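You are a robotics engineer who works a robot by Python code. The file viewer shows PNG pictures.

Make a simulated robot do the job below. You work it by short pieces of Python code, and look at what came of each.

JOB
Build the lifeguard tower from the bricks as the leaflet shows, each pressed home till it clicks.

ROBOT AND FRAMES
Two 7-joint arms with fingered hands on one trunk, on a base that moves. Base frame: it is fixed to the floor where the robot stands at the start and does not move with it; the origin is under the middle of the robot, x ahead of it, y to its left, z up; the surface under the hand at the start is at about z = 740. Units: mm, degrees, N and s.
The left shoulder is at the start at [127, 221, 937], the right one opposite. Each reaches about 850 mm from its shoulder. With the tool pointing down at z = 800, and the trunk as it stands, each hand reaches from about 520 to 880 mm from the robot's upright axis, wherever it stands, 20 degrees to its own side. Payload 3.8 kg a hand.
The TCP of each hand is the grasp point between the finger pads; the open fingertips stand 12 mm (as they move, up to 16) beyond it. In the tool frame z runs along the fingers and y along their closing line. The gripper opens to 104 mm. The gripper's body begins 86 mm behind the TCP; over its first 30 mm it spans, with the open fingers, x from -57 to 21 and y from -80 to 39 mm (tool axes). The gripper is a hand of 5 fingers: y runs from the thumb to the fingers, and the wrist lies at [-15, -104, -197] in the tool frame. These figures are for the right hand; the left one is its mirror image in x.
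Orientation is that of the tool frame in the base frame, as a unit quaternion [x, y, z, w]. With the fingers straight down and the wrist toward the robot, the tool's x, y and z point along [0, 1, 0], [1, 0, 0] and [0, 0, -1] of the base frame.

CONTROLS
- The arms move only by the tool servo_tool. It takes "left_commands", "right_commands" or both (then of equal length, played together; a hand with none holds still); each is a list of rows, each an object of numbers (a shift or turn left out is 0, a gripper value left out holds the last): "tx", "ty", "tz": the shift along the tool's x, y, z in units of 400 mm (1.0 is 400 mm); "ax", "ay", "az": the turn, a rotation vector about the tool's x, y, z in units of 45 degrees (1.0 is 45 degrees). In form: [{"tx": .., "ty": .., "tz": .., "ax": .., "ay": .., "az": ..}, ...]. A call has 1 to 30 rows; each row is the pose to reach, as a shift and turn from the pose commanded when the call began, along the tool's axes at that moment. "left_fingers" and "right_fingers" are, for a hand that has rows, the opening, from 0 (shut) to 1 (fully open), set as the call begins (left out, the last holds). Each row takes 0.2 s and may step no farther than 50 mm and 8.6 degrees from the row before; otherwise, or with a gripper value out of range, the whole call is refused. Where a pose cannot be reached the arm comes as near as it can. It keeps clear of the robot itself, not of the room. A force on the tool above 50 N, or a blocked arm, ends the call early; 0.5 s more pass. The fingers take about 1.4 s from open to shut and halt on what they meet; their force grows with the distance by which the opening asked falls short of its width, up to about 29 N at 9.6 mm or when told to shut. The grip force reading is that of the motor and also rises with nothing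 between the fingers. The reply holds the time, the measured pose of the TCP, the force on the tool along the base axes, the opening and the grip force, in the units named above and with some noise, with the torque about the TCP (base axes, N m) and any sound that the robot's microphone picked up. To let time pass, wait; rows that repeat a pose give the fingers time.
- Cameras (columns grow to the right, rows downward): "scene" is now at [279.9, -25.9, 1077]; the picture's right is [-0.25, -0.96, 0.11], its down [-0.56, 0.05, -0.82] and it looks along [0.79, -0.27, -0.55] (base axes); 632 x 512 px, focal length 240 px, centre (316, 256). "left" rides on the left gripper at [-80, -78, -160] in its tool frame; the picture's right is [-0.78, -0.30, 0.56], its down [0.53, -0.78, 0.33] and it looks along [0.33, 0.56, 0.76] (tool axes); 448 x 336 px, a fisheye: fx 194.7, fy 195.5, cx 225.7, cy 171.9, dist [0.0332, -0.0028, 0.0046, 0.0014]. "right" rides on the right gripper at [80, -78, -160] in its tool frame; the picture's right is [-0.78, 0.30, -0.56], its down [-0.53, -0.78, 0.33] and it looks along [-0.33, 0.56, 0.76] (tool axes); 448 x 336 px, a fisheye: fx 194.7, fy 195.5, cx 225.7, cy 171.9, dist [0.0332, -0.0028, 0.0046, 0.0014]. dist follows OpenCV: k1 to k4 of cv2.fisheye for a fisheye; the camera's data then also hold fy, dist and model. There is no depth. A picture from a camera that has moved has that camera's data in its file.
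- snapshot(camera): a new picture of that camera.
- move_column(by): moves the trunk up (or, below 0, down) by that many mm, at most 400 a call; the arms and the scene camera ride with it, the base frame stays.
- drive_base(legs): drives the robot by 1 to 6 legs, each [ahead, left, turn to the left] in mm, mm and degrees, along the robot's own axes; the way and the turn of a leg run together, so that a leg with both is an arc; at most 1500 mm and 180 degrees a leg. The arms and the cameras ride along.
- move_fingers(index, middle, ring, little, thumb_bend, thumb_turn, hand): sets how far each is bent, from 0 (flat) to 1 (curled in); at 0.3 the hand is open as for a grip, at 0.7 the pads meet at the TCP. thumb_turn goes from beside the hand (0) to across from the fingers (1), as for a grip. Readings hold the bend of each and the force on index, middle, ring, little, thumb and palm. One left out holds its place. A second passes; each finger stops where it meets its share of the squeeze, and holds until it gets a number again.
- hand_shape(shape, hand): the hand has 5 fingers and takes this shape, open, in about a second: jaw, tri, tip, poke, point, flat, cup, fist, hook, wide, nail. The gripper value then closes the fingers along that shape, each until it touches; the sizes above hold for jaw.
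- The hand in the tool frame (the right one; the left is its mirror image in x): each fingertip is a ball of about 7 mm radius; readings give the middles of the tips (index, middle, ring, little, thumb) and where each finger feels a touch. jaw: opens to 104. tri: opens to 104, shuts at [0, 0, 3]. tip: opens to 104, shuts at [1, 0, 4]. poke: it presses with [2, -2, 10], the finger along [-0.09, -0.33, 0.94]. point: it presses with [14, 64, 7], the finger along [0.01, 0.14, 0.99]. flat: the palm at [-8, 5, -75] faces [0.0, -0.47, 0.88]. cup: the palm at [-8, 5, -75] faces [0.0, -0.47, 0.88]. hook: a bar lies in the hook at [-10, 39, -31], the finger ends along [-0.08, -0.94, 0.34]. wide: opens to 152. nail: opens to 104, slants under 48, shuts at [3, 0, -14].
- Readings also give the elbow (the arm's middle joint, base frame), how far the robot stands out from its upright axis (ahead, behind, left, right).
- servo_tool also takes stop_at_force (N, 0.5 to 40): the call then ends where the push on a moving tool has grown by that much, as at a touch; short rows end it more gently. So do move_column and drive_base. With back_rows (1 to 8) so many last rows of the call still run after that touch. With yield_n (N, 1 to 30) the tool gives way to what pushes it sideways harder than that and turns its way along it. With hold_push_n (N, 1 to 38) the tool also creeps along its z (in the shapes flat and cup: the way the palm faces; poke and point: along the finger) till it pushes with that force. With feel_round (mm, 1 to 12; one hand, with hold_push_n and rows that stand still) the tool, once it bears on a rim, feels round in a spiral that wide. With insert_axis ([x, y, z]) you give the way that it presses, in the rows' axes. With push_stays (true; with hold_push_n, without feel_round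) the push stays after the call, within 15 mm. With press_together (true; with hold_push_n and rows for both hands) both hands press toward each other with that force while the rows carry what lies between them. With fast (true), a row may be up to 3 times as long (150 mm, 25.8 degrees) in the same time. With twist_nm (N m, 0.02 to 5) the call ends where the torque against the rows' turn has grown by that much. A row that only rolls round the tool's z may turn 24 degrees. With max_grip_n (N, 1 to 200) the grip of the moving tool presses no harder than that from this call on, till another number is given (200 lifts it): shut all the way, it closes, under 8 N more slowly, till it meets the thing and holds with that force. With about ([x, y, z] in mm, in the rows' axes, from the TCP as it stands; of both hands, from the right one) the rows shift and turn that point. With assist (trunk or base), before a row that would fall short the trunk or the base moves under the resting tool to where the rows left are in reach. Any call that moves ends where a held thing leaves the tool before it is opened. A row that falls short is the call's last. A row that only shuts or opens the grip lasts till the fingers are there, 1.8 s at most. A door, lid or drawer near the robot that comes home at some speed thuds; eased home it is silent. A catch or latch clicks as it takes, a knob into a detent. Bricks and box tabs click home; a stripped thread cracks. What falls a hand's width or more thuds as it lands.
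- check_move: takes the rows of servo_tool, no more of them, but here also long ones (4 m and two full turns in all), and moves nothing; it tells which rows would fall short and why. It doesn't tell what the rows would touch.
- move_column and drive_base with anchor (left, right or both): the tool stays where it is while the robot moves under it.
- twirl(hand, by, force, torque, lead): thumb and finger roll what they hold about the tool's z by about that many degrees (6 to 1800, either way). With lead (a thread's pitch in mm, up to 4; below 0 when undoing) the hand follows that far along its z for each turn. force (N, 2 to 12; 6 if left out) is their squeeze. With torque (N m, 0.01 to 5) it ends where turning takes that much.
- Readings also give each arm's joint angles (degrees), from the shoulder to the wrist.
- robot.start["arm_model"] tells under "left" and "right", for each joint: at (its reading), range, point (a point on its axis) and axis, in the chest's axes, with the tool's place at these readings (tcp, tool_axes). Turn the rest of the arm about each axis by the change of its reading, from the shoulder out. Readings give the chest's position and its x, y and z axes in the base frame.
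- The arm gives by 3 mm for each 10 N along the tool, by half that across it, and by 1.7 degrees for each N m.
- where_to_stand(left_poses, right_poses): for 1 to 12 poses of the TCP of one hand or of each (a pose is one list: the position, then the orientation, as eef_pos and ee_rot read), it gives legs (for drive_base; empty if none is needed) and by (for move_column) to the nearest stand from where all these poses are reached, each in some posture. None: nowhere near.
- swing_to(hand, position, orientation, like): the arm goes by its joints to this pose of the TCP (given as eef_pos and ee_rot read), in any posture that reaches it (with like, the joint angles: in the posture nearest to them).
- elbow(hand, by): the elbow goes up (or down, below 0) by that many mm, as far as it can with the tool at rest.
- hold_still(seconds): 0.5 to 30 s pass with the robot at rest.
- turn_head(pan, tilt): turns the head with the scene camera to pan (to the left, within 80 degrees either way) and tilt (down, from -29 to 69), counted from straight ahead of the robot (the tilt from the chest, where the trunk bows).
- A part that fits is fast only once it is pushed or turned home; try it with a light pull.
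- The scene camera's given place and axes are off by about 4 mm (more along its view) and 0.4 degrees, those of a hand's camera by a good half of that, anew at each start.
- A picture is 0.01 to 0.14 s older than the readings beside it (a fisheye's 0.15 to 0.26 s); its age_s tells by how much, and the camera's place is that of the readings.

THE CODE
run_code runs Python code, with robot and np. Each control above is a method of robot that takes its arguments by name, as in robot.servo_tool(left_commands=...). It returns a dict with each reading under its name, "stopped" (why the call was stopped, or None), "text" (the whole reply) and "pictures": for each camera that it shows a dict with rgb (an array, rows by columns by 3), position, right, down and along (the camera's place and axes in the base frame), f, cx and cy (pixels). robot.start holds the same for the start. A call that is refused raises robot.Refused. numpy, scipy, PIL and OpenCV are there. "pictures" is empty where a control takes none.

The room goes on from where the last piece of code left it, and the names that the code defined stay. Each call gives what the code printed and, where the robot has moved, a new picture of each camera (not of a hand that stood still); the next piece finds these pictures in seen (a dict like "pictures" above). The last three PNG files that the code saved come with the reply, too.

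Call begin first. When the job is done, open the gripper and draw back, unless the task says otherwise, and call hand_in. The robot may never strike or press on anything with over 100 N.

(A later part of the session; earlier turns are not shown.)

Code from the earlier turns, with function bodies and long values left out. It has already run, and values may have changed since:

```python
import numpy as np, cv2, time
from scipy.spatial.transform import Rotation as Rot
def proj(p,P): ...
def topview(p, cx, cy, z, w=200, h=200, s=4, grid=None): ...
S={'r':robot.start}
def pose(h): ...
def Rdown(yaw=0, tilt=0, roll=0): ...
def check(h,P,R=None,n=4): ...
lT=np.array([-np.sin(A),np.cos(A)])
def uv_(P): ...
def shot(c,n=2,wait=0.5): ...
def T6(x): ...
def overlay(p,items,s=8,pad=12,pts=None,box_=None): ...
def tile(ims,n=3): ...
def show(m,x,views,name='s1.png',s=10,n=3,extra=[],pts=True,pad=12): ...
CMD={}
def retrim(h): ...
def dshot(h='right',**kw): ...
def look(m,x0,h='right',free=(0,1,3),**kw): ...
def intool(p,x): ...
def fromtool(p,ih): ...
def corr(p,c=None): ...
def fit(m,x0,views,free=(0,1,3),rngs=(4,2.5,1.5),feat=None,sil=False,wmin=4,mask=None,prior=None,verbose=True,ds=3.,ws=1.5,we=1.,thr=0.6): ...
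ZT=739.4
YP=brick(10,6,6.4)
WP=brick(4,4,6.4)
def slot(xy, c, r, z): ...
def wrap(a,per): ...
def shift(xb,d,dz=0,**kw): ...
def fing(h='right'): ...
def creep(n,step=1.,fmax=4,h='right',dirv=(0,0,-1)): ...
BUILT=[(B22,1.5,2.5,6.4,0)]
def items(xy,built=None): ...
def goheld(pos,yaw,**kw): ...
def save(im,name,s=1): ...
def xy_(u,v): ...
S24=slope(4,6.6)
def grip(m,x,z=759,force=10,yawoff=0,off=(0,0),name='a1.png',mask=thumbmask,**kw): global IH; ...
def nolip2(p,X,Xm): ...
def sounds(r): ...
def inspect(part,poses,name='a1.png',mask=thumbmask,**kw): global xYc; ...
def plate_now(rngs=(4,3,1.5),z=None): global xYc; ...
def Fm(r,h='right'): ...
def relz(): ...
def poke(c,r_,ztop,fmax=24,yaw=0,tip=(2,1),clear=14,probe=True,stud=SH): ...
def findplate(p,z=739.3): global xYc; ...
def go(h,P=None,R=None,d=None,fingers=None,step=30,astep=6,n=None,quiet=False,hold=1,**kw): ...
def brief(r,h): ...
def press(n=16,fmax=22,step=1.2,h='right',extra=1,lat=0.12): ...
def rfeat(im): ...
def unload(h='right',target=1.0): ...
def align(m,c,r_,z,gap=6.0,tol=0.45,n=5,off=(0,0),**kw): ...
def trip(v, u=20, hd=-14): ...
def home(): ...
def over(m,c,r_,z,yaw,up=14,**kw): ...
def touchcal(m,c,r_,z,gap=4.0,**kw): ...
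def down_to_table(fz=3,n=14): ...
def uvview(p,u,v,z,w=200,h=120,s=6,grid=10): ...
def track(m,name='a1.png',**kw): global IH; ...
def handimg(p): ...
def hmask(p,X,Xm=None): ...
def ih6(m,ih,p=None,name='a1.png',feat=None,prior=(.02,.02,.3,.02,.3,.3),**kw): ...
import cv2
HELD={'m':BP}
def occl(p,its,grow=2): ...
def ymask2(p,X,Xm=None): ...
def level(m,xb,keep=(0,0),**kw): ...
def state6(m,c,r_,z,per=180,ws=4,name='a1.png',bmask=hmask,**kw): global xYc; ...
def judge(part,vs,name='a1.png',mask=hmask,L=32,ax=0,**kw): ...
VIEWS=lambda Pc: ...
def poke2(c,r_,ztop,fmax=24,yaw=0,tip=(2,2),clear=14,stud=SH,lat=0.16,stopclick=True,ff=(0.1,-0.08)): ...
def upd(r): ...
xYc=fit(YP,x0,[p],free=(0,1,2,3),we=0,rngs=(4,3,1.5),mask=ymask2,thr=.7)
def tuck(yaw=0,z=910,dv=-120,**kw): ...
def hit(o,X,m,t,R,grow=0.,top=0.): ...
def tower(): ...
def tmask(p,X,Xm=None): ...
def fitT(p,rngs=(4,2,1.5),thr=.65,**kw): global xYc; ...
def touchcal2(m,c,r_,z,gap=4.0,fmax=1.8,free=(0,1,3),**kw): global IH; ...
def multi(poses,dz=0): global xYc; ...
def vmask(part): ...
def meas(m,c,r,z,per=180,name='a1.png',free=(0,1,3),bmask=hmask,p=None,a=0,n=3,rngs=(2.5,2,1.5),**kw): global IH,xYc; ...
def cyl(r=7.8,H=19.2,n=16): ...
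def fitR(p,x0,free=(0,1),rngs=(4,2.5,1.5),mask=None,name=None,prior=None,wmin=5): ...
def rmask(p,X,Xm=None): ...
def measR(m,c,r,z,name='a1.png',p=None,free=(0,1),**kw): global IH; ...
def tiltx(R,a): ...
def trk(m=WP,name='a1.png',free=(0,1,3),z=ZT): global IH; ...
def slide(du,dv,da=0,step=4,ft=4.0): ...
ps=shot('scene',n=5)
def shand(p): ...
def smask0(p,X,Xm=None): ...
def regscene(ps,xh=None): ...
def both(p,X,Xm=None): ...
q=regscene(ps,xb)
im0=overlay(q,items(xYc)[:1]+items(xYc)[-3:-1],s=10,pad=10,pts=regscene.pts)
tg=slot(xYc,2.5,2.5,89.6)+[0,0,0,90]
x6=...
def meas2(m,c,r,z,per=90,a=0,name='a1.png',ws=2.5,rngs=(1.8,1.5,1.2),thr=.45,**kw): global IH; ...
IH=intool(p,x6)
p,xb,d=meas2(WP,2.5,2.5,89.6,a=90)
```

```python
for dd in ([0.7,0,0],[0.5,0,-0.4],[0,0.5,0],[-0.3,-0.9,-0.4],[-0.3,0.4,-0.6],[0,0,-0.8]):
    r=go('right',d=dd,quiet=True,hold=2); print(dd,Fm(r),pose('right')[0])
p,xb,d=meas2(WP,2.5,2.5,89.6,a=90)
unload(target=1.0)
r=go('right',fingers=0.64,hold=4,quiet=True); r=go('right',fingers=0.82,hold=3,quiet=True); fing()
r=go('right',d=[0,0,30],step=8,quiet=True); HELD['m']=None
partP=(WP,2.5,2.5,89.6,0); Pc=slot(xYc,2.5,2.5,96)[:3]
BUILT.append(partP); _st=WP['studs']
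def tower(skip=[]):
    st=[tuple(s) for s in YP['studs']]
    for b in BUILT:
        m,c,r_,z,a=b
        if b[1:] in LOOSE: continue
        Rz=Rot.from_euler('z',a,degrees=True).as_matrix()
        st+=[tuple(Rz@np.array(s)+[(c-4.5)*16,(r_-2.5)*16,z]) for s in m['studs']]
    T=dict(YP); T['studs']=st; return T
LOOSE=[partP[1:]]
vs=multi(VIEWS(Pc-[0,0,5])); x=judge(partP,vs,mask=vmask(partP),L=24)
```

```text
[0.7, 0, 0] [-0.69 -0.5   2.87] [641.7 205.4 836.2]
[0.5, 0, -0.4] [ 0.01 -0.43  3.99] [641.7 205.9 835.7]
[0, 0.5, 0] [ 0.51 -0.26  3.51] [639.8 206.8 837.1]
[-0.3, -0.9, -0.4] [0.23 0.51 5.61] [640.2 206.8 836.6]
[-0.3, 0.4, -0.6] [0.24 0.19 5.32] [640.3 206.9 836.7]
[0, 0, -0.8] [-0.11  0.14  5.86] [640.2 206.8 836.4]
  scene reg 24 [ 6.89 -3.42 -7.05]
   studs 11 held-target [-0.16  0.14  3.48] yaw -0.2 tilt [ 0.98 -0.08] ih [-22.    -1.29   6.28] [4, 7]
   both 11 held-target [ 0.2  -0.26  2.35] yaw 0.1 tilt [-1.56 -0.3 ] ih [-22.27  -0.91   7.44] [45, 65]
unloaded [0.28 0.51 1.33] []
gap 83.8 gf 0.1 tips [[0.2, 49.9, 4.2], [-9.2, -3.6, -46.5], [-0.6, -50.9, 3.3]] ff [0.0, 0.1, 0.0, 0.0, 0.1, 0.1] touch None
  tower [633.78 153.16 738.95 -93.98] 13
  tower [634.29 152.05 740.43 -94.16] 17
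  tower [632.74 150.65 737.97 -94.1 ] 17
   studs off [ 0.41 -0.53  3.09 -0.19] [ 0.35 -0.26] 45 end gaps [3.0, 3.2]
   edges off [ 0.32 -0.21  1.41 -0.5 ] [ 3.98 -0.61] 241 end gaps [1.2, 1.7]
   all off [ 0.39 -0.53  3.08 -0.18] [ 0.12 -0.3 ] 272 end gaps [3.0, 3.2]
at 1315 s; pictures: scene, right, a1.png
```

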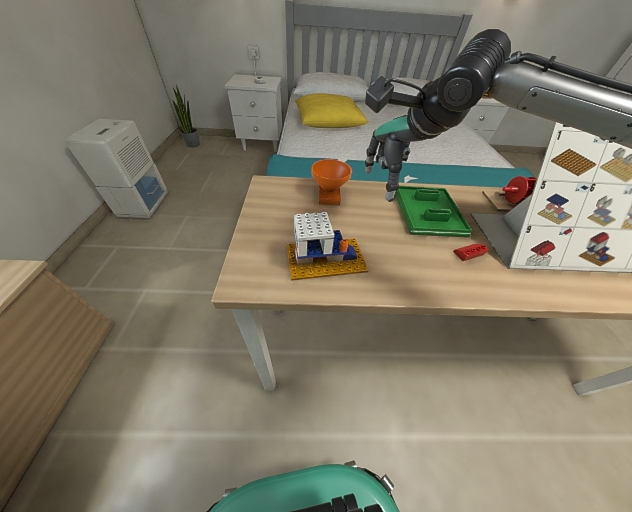

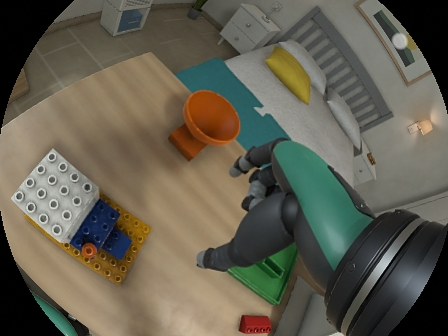

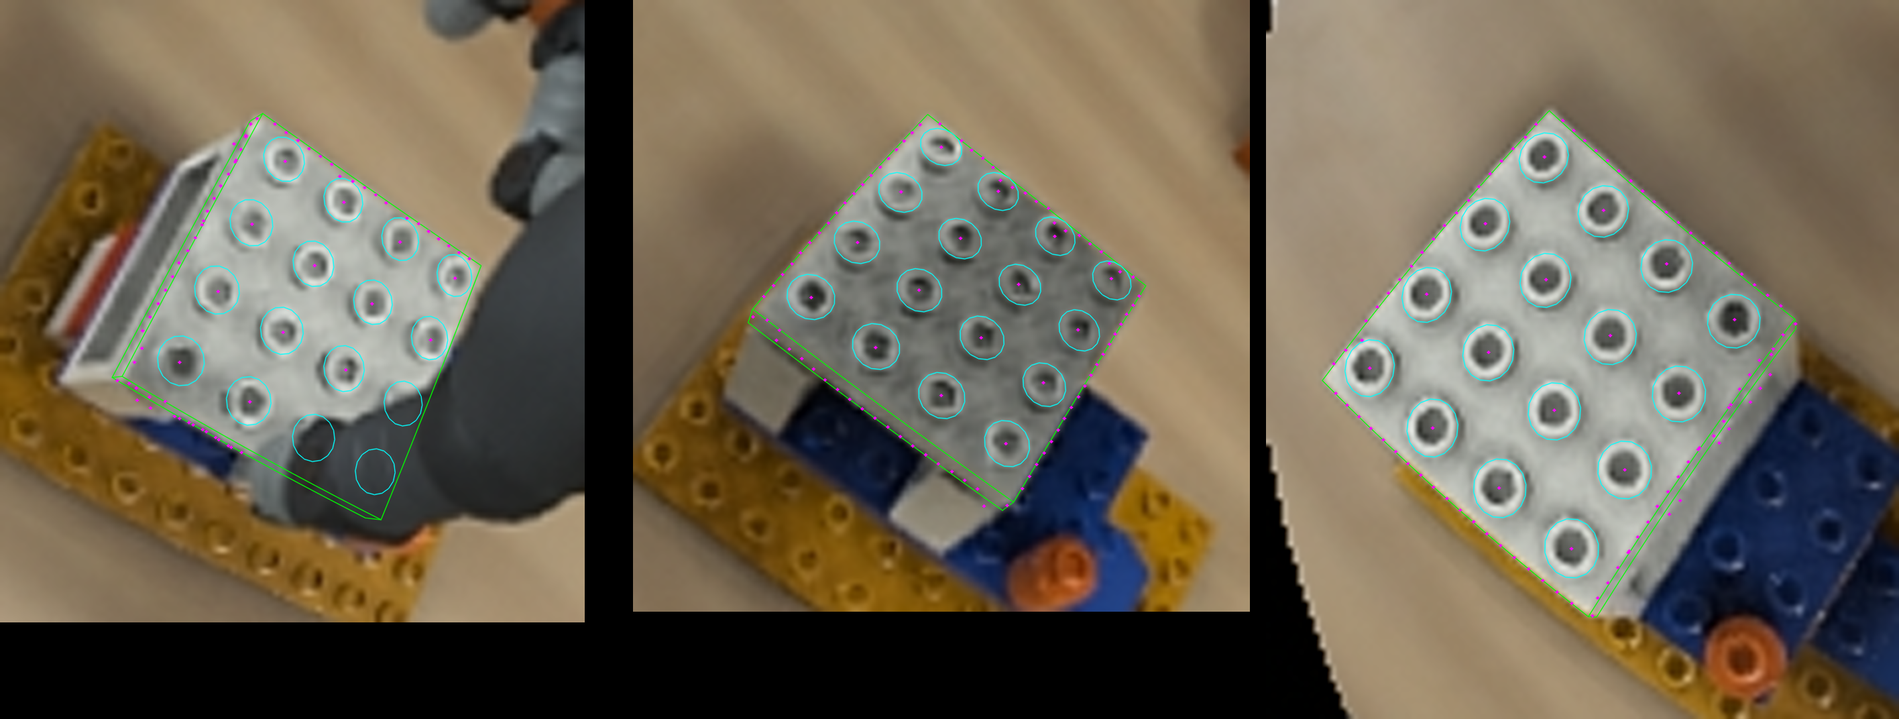

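```python
r=go('right',Pc+[0,0,60],Rdown(-4),quiet=True)
upd(robot.hand_shape(shape='tri',hand='right'))
r=go('right',fingers=0.0,max_grip_n=10,hold=10,quiet=True); fing()
r=go('right',Pc+[0,0,35],step=10,quiet=True); print(retrim('right'))
p=dshot(); print(fitT(p),xYc)
snd=poke2(2.5,2.5,96+3,fmax=40,yaw=-4,tip=(0,0.5),ff=(0.0,-0.1)); fing()
```

```text
gap 21.3 gf 10.2 tips [[7.9, 49.5, 5.8], [-9.7, -1.0, 1.3], [2.8, 6.2, -1.3]] ff [0.1, 0.0, 0.0, 0.0, 0.1, 0.0] touch None
[0.04 0.17 0.24]
16 [634.34 153.45 740.86 -93.96   0.     0.  ]
   >> 1343.6 ['heard: click']
poke 2.5 2.5 log [0.2, 0.3, -0.3, 1.9, 2.6, 6.0, 8.0, 10.8, 14.0, 16.0, 18.9, 19.7, 22.3, 22.3, (25.6, 'heard: click'), 27.6] F [-1.52  0.15 27.65] moved [ -1.36  -1.7  -27.2 ] z 7.5
   >> 1348.1 ['stopped in row 1 (right hand): the held thing left the tool; the commanded pose is now the measured one']
t=1348.1 right P [637.1 185.9 849.1] yaw -3.8 z [ 0.  0. -1.] F [-0.6, 1.0, 0.6] gap 21.9 gf 10.0 | stop: stopped in row 1 (right hand): the held thing left the tool; the commanded pose is now the measured one ['stopped in row 1 (right hand): the held thing left the tool; the commanded pose is now the measured one']
gap 21.9 gf 10.3 tips [[7.9, 49.5, 5.8], [-9.8, -4.1, 0.0], [3.2, 7.7, -2.5]] ff [0.0, 0.0, 0.1, 0.0, 0.1, 0.0] touch None
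at 1352 s; pictures: scene, right
```

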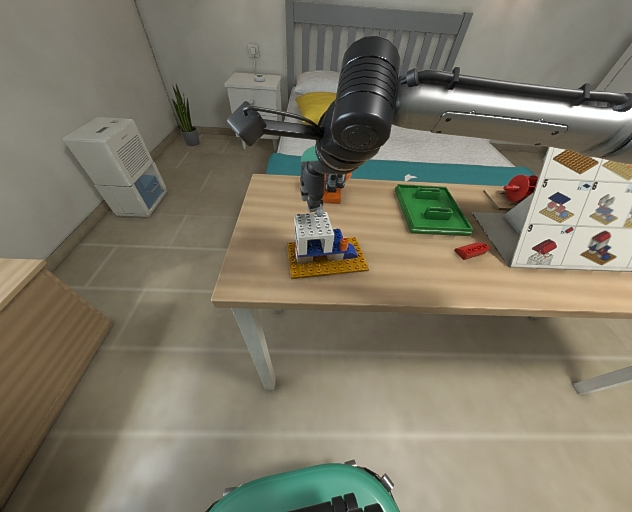

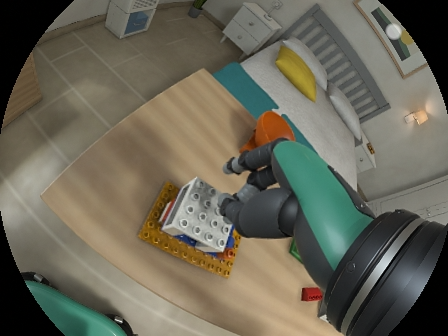

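```python
r=go('right',d=[0,0,20],quiet=True); r=go('right',fingers=0.85,hold=5,quiet=True); upd(robot.hand_shape(shape='tip',hand='right')); r=go('right',fingers=0.85,hold=2,quiet=True); fing()
vs=multi(VIEWS(Pc-[0,0,5])); x=judge(partP,vs,mask=vmask(partP),L=24); LOOSE=[]
print(S24['V'],S24['studs'])
r=go('right',[600,-90,880],Rdown(0),quiet=True)
pa=dshot(n=3); save(topview(pa,578,-172,ZT) if False else pa['rgb'],'a2.png') if False else None
xs=np.array([578,-172,ZT,7,0,0.]); save(overlay(pa,[(S24,*T6(xs))],s=8,pad=40),'a2.png')
```

```text
gap 89.7 gf 0.0 tips [[0.3, 49.6, 4.5], [-9.5, -2.2, -47.4], [-0.3, -51.4, 2.8]] ff [0.0, 0.0, 0.0, 0.0, 0.0, 0.0] touch None
  tower [634.32 152.23 739.51 -94.19] 10
  tower [636.91 152.72 741.01 -94.24] 15
  tower [633.25 150.12 740.19 -94.27] 18
   studs off [ 0.33 -0.33 -0.19 -0.09] [0.14 0.95] 45 end gaps [0.2, -0.6]
   edges off [ 0.27 -0.32 -0.39  0.1 ] [-1.12  0.27] 229 end gaps [-0.3, -0.5]
   all off [ 0.31 -0.36 -0.21 -0.1 ] [-0.06  0.81] 277 end gaps [0.1, -0.6]
[[-15.8 -31.8   0. ]
 [ 15.8 -31.8   0. ]
 [ 15.8 -31.8   6.6]
 [  0.  -31.8  19.2]
 [-15.8 -31.8  19.2]
 [-15.8  31.8   0. ]
 [ 15.8  31.8   0. ]
 [ 15.8  31.8   6.6]
 [  0.   31.8  19.2]
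 [-15.8  31.8  19.2]] [(-8, -24.0, 23.0), (-8, -8.0, 23.0), (-8, 8.0, 23.0), (-8, 24.0, 23.0)]
at 1367 s; pictures: scene, right, a1.png, a2.png
```

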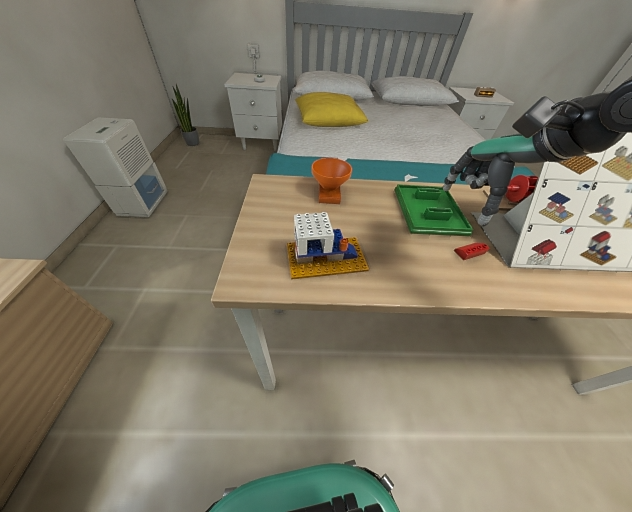

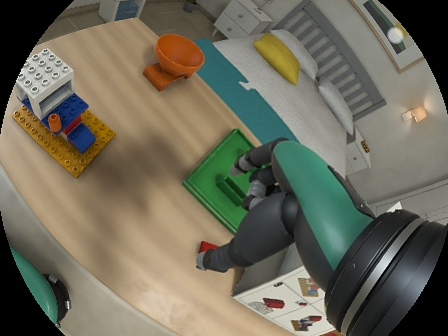

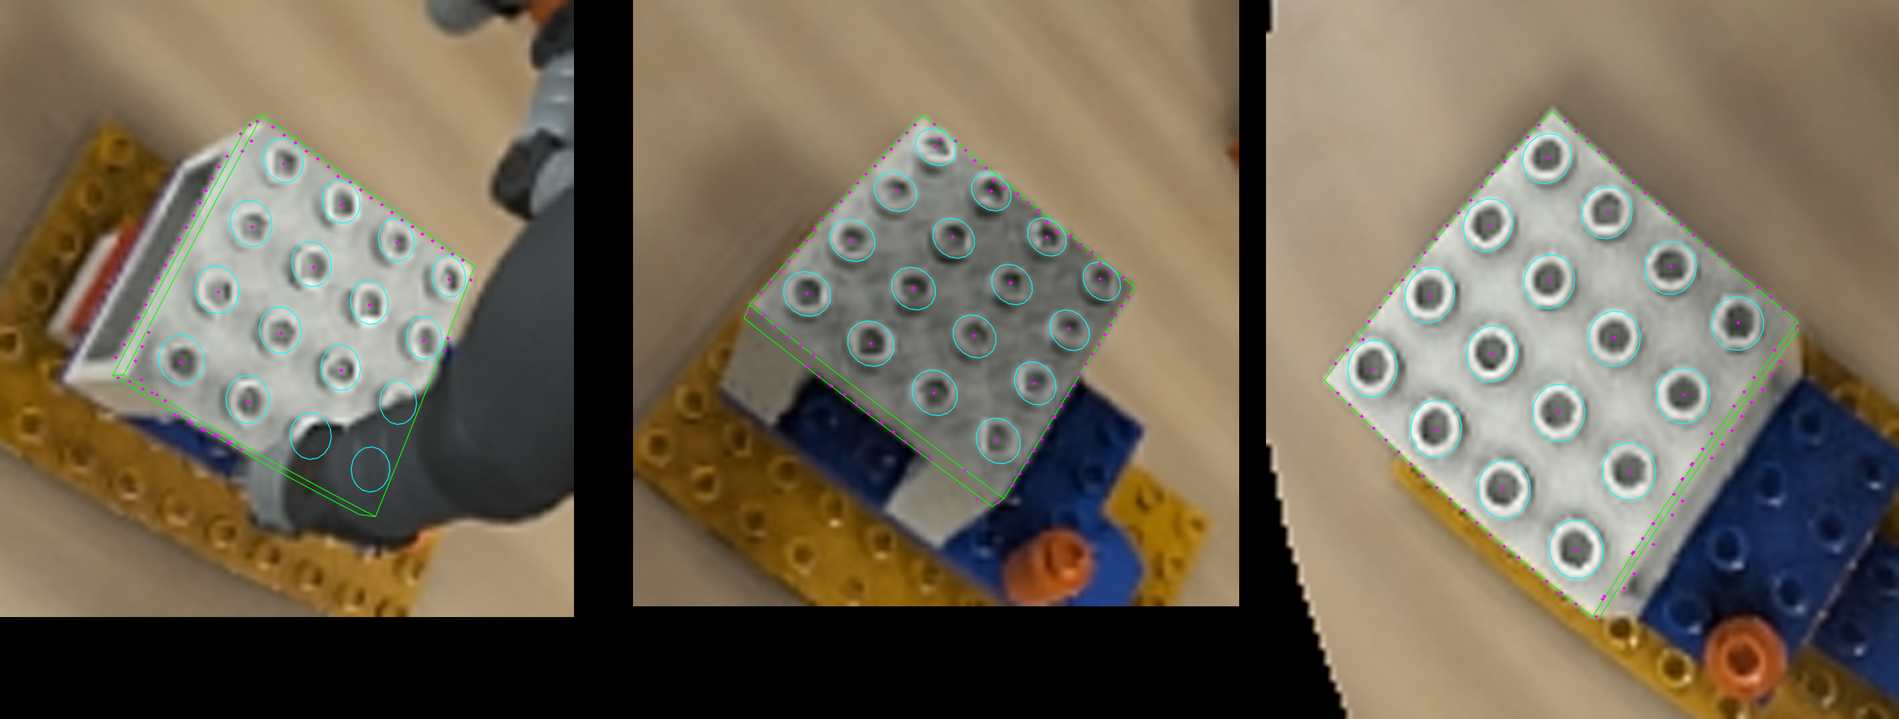

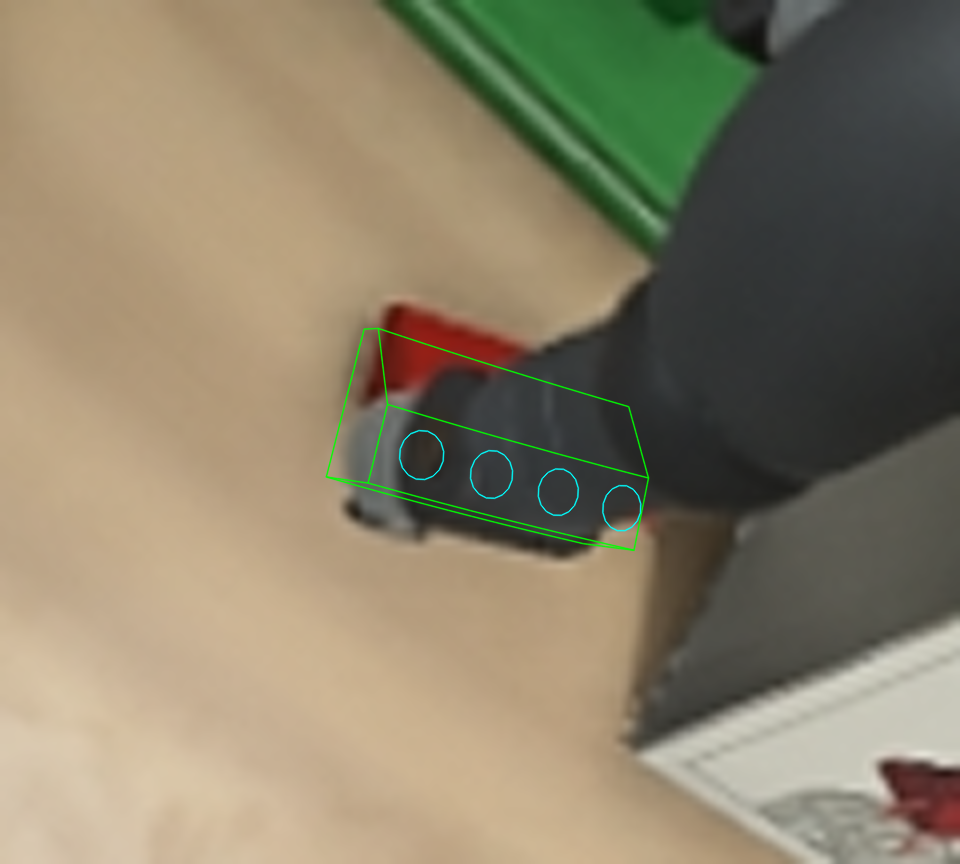

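```python
r=upd(robot.hold_still(seconds=0.5)); print(pose('right')[0],CMD['right'][0],S['r']['right_shape'])
R=Rdown(-83)
for P in ([590,-100,860],[584,-172,800],[584,-172,754]): print(check('right',P,R).split('\nright fingertips')[0])
r=go('right',[590,-70,880],Rdown(0),quiet=True)
r=go('right',[590,-70,880],R,fingers=0.76); r=go('right',[588,-125,825],R,step=15); print(retrim('right'),S['r']['right_elbow'])
pa=dshot(n=4); xs=np.array([583,-174,ZT,7,0,0.])
ps=shot('scene',n=3); xs=fit(S24,xs,[ps],feat=rfeat,sil=True,ws=0,rngs=(4,3,2),mask=smask0); print(uv_(xs))
save(tile([overlay(ps,[(S24,*T6(xs))],s=10,pad=25),overlay(pa,[(S24,*T6(xs))],s=7,pad=35)],2),'a1.png')
save(uvview(ps,640,-60,ZT,w=260,h=220,s=4),'a2.png')
```

```text
[599.4 -89.8 879.7] [600. -90. 880.] tip
every row is in reach
every row is in reach
every row is in reach
t=1371.5 right P [589.4 -71.1 879.2] yaw -83.2 z [ 0. -0. -1.] F [0.2, -0.2, -0.1] gap 77.9 gf 0.1 | stop: None []
t=1373.0 right P [ 587.5 -124.4  826.1] yaw -83.1 z [-0. -0. -1.] F [0.3, 0.4, 0.0] gap 77.9 gf 0.1 | stop: None []
[-0.39  0.39  0.03] [273.1, -188.4, 1023.5]
fit [ 583.02 -177.88  739.4     6.31    0.      0.  ] edges 61 studs 0 med 0.04
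[608.74 -31.55]
at 1374 s; pictures: scene, right, a1.png, a2.png
```

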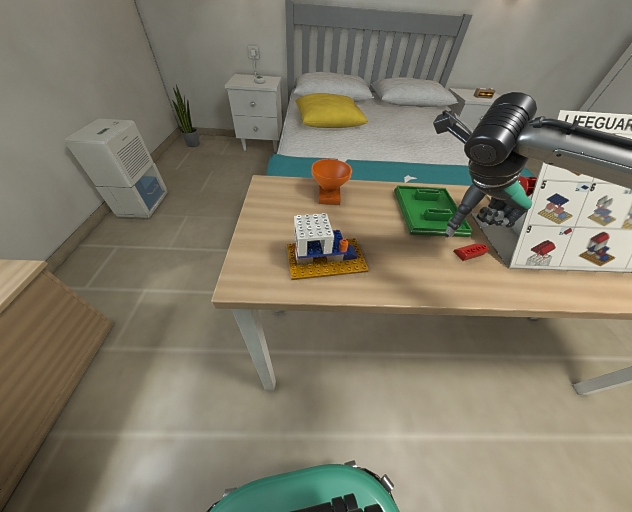

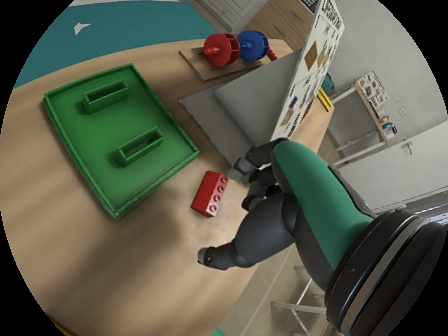

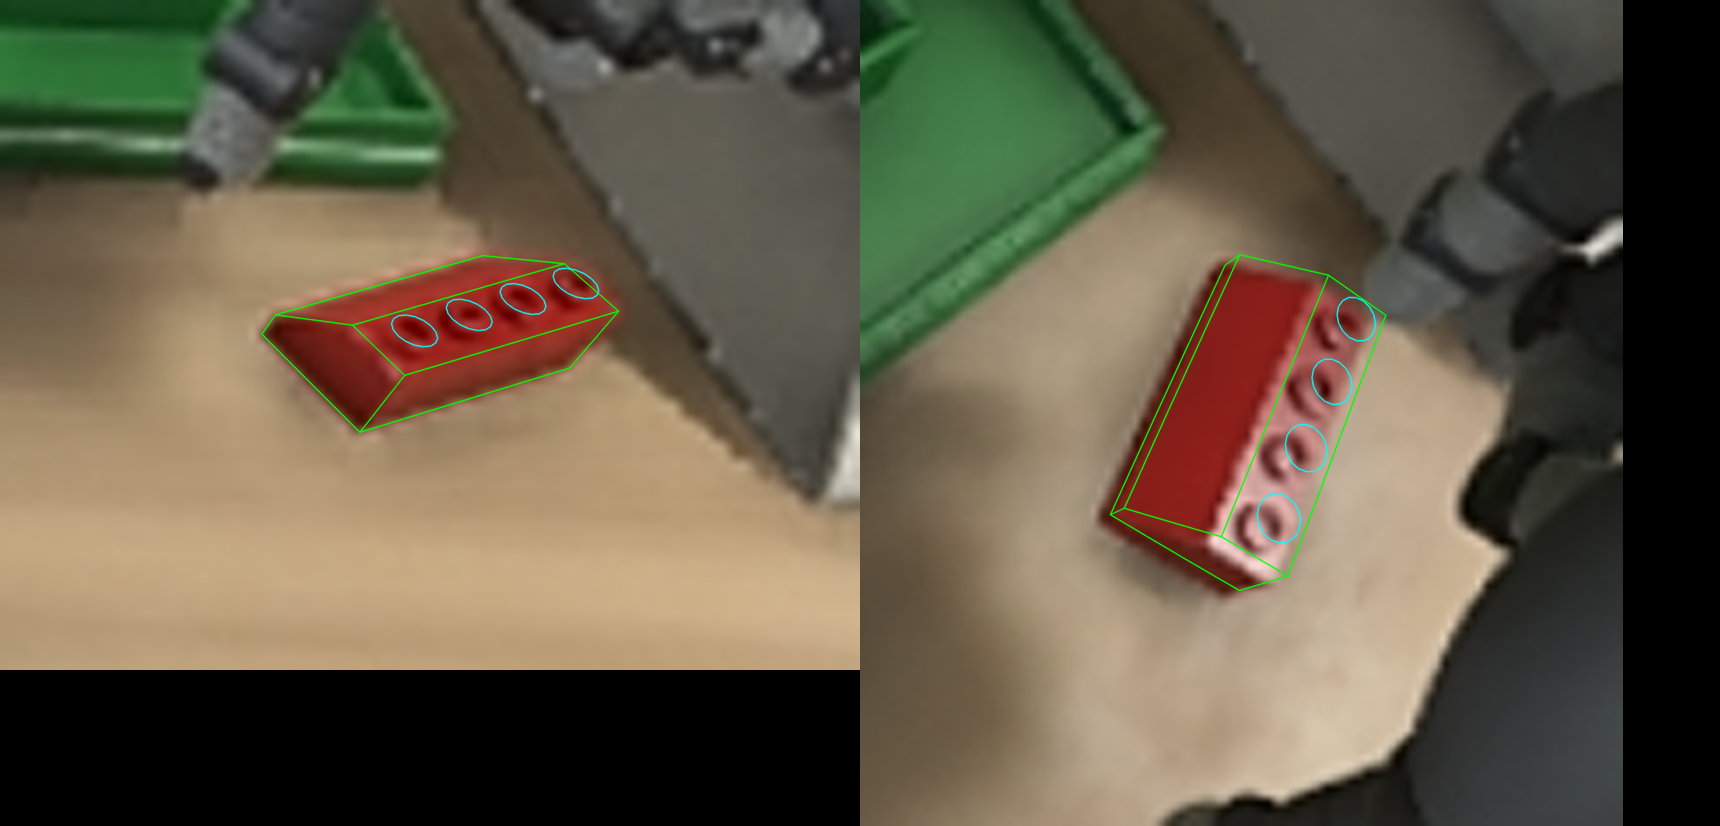

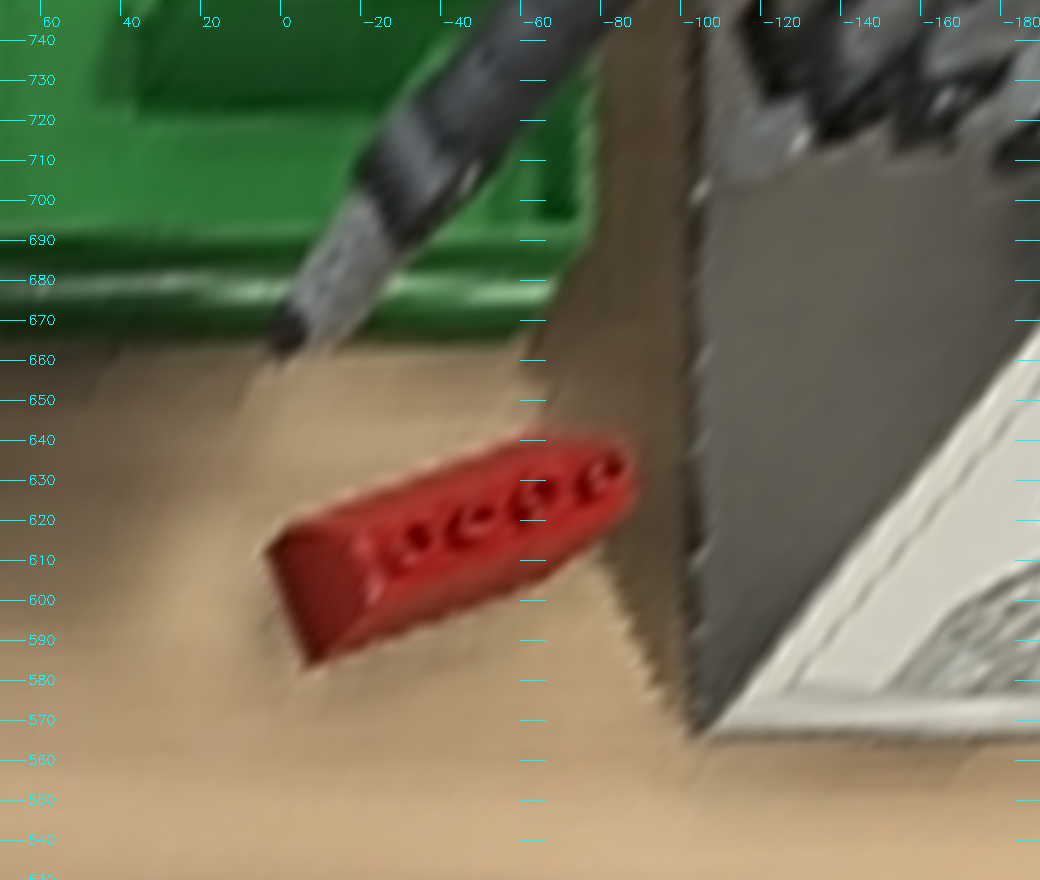

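```python
xs=fit(S24,xs,[pa],feat=rfeat,sil=True,ws=0,rngs=(4,3,1.5),mask=hmask); xs=fit(S24,xs,[pa],rngs=(1.5,1.2),mask=hmask,thr=.45); print(uv_(xs))
im=cv2.resize(pa['rgb'],None,fx=3,fy=3,interpolation=cv2.INTER_CUBIC)
for v_ in (-101,-90):
    L=np.array([np.r_[xy_(566+144*s,v_),ZT+268*s] for s in np.linspace(0,1,20)]); uv=(proj(corr(pa),L)+.5)*3-.5
    for a_ in uv: cv2.circle(im,(int(a_[0]),int(a_[1])),2,(255,0,255) if v_==-101 else (0,255,255),-1)
save(im[0:700,500:1150],'a2.png')
R=Rdown(xs[3]-90); PG=np.r_[xs[:2],0]+R@[-2,0,0]
r=go('right',np.r_[PG[:2]+[0,14],800],R,fingers=0.73,step=10,quiet=True)
r=go('right',np.r_[PG[:2],785],R,step=4,stop_at_force=3); fing()
pb,xs=look(S24,xs,mask=hmask,thr=.45,rngs=(2.5,1.5,1.2)); print(pb['dn']); show(S24,xs,[pb],'a1.png',s=8,pad=30,n=1)
```

```text
fit [ 584.71 -174.65  739.4     6.63    0.      0.  ] edges 58 studs 0 med 0.19
fit [ 585.   -174.49  739.4     6.84    0.      0.  ] edges 86 studs 4 med 0.11
[609.84 -27.78]
t=1377.1 right P [ 582.7 -174.8  785. ] yaw -83.1 z [-0. -0. -1.] F [-0.6, -0.2, -0.1] gap 75.2 gf 0.2 | stop: None []
gap 75.2 gf 0.2 tips [[0.2, 45.2, 4.3], [-9.1, -2.6, -48.2], [0.2, -46.0, 3.8]] ff [0.1, 0.0, 0.0, 0.0, 0.1, 0.1] touch None
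fit [ 583.34 -175.85  739.4     6.79    0.      0.  ] edges 97 studs 4 med 0.12
[ 0.11  0.01 -0.78]
at 1378 s; pictures: scene, right, a2.png, a1.png
```

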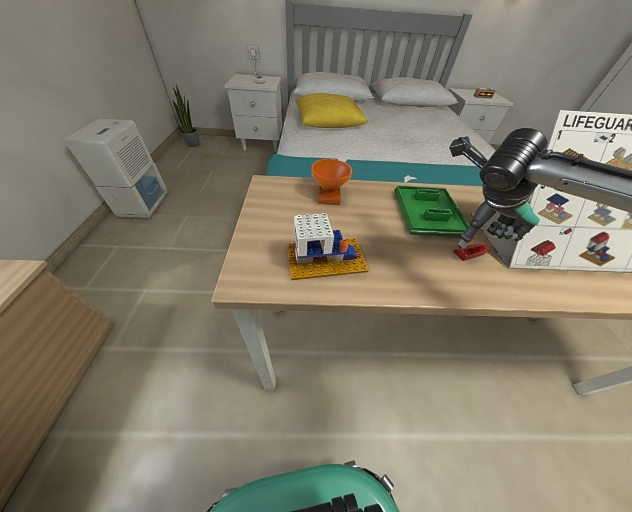

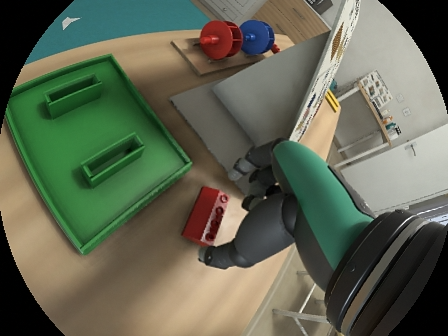

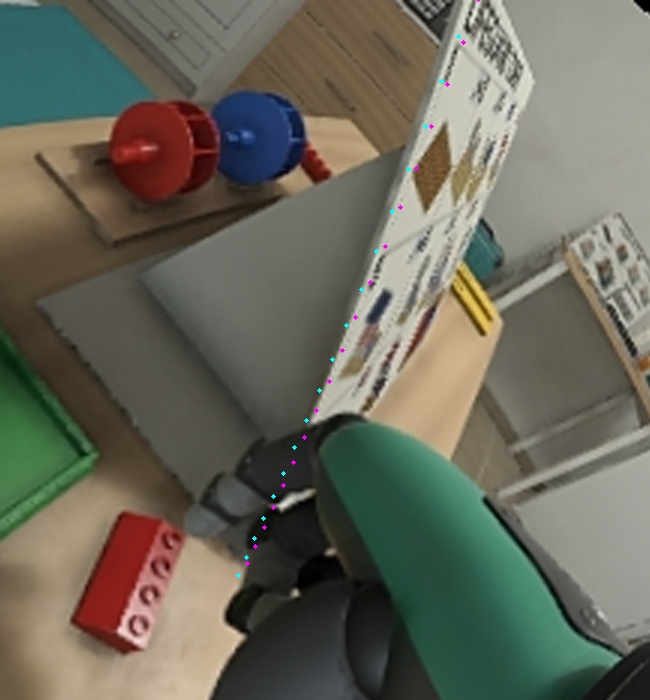

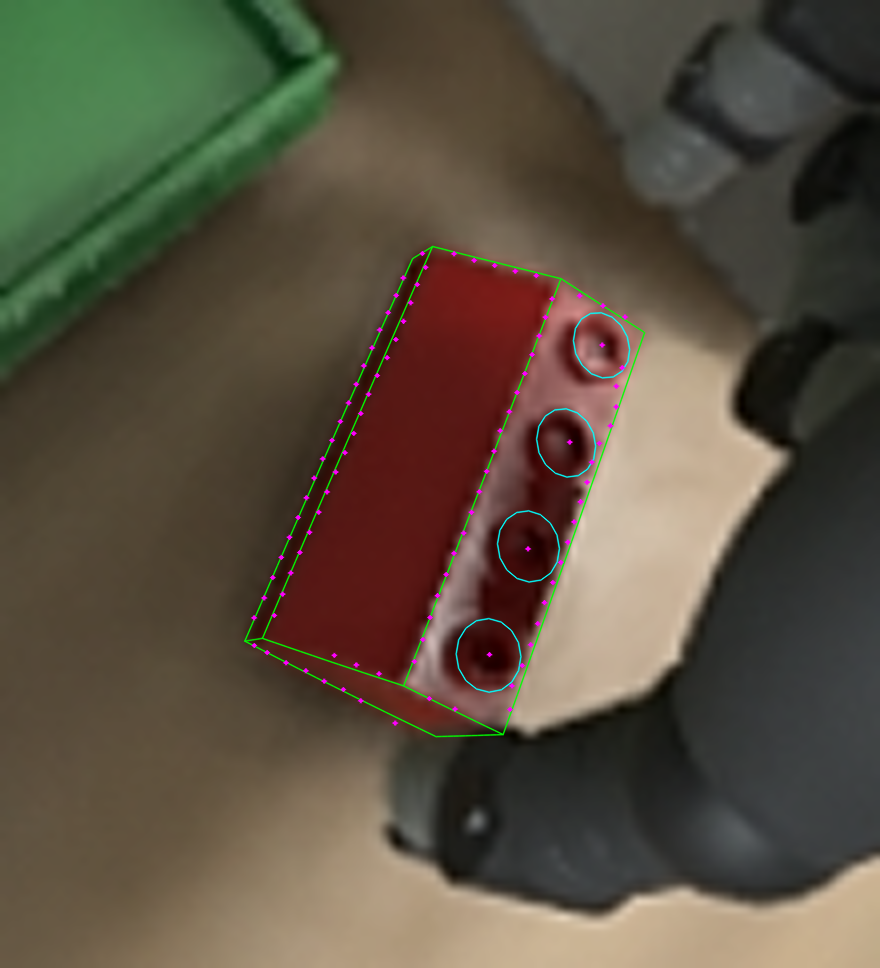

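```python
R=Rdown(xs[3]-90); PG=np.r_[xs[:2],0]+R@[-2,0,0]
r=go('right',np.r_[PG[:2],762],R,step=4,stop_at_force=3)
x2=grip(S24,xs,z=ZT+14.8,force=9,yawoff=-90,off=(2,0),mask=rmask); print([pose('right')[0][2]])
r=go('right',d=[0,0,12],step=4,quiet=True); fing()
r=go('right',d=np.r_[25*lT,30],step=8,quiet=True); r=go('right',d=np.r_[70*lT,100],step=18,quiet=True); fing()
HELD['m']=S24
pw=shot('right',n=4); x=fit(S24,fromtool(pw,IH),[pw],free=(0,1,3,4,5),mask=rmask,thr=.45,rngs=(1.5,1.2),ws=2); print(intool(pw,x)[0]); show(S24,x,[pw],'a2.png',s=9,pad=20,n=1)
```

```text
t=1379.2 right P [ 581.6 -176.2  761.9] yaw -83.1 z [-0. -0. -1.] F [-0.5, -0.1, 0.4] gap 75.2 gf 0.1 | stop: None []
F [-0.8, 0.2, -0.3] [0.1, 0.0, 0.1, 0.0, 0.0, 0.0]
fit [ 583.09 -176.34  739.4     6.66    0.      0.  ] edges 94 studs 0 med 0.13
gap 58.1 gf 9.1 tips [[0.1, 34.7, 3.7], [-8.8, -3.3, -57.4], [0.4, -39.4, 3.0]] ff [8.6, 0.0, 0.0, 0.0, 8.7, 0.0] touch [[-0.3, 30.4, 3.8], None, None, None, [0.2, -33.0, 3.1]]
fit [ 582.89 -175.61  739.4     6.43    0.      0.  ] edges 91 studs 2 med 0.14
in hand [ 1.59 -0.31 14.8 ] dn [ 0.62 -0.37 -0.2 ] [ 0.47 -0.42 -0.31]
fit [ 582.56 -176.78  737.54    6.91   -0.92   -1.63] edges 92 studs 2 med 0.08
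free [ 1.12  0.81 16.66]
[np.float64(753.9)]
gap 58.1 gf 9.2 tips [[0.1, 34.7, 3.7], [-9.2, -2.4, -59.7], [0.4, -39.4, 3.0]] ff [8.5, 0.1, 0.1, 0.0, 8.5, 0.0] touch [[-0.1, 31.1, 3.7], None, None, None, [0.0, -33.1, 2.6]]
gap 59.2 gf 9.1 tips [[0.1, 34.7, 3.7], [-9.2, -2.4, -59.7], [0.4, -39.4, 3.0]] ff [8.5, 0.0, 0.1, 0.1, 8.5, 0.0] touch [[0.3, 29.4, 4.2], None, None, None, [-1.1, -33.0, 2.6]]
fit [606.55 -82.93 883.14   6.18   0.86  -0.2 ] edges 70 studs 2 med 0.10
[ 1.59 -0.46 14.8 ]
at 1389 s; pictures: scene, right, a1.png, a2.png
```

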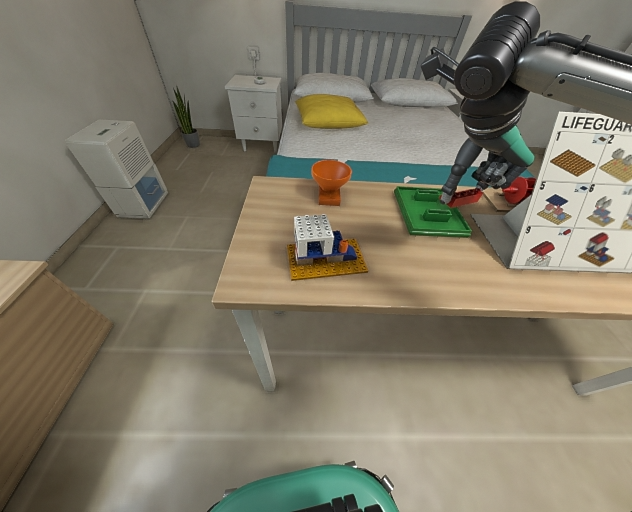

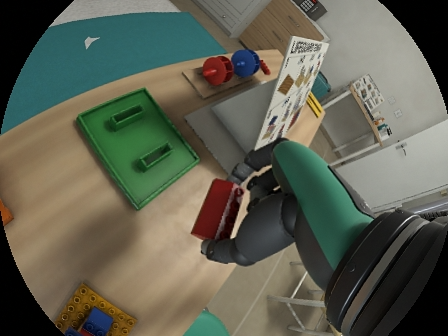

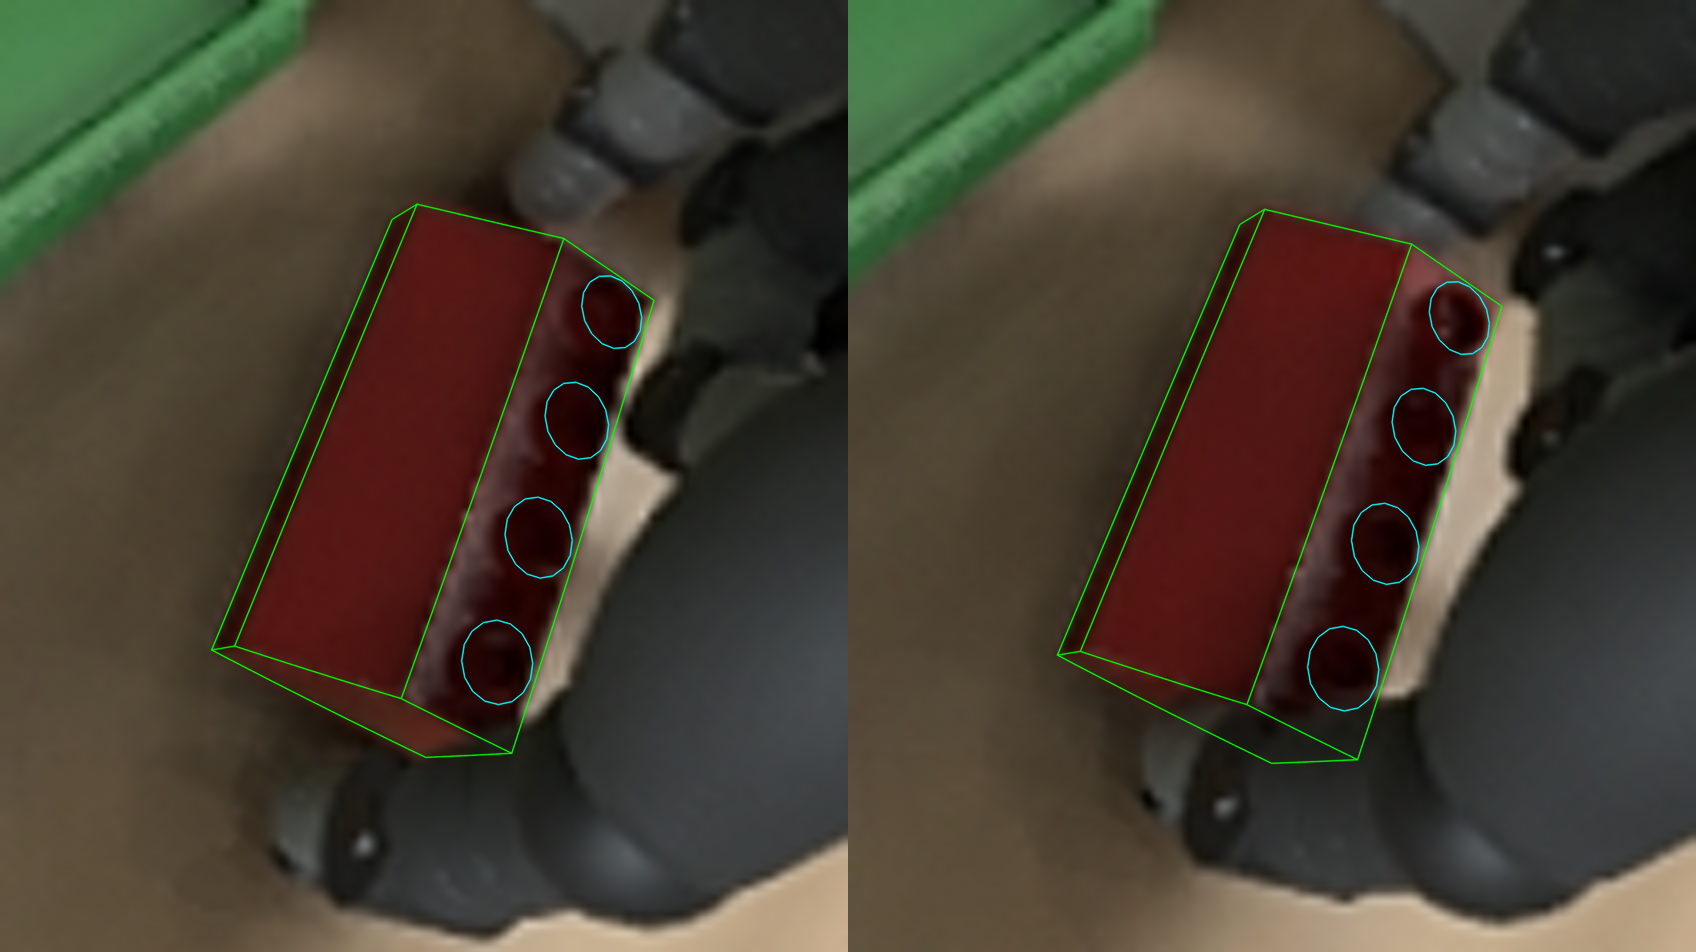

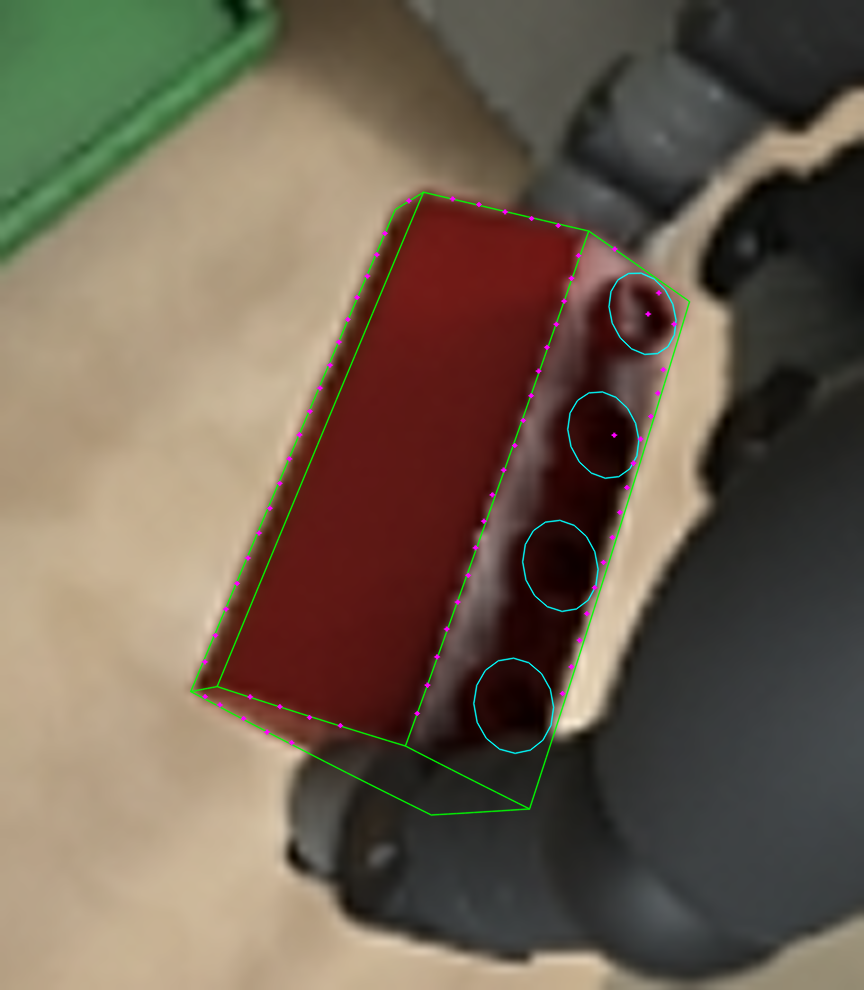

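```python
x=fit(S24,fromtool(pw,IH),[pw],mask=rmask,thr=.45,rngs=(1.5,1.2),ws=0); IH=intool(pw,x)
r=go('right',[610,10,905],step=20,quiet=True)
tg=slot(xYc,1.5,2.5,96)+[0,0,0,180]; print(tg)
r=goheld([tg[0],tg[1],ZT+96+55],tg[3],step=20,astep=5); r=goheld([tg[0],tg[1],ZT+96+25],tg[3],step=10,quiet=True); r=goheld([tg[0]+2,tg[1],ZT+96+13],tg[3],step=6); print(retrim('right'))
KS=dict(per=360,a=180,bmask=rmask,rngs=(1.6,1.4,1.2))
p,xb,d=meas(S24,1.5,2.5,96,**KS)
IH0=IH
p2,xb2,d2=meas2(S24,1.5,2.5,96,per=360,a=180,name='a2.png',ws=1); IH=IH0
```

```text
fit [606.56 -83.11 883.14   6.56   0.09  -0.03] edges 69 studs 0 med 0.13
[637.82 200.1  835.51  85.81]
t=1393.7 right P [639.2 198.1 904.1] yaw -4.1 z [-0. -0. -1.] F [0.4, 0.0, -0.1] gap 59.2 gf 9.1 | stop: None []
t=1395.8 right P [639.9 196.7 863.8] yaw -3.6 z [ 0. -0. -1.] F [0.3, -0.8, -1.0] gap 59.2 gf 9.2 | stop: None []
[ 0.13 -0.39  0.13]
  tower [635.75 152.31 740.85 -94.16] 12 gap 12.9 studs 3 [-0.74  1.18 -0.14] | edges 84 [-1.    1.33 -0.88] | both 86 [-0.82  1.25 -0.52] tilt [0.14 0.08] ih [ 1.55 -0.49 14.8 ]
  scene reg 30 [ 5.61 -2.58 -3.6 ]
   studs 11 held-target [ 0.11 -0.87 12.38] yaw 0.8 tilt [ 1.59 -0.27] ih [ 1.8  -1.17 15.48] [3, 0]
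   both 11 held-target [-0.39  0.49 14.95] yaw -0.4 tilt [ 1.73 -1.2 ] ih [ 3.12 -1.76 12.9 ] [81, 59]
at 1397 s; pictures: scene, right, a1.png, a2.png
```

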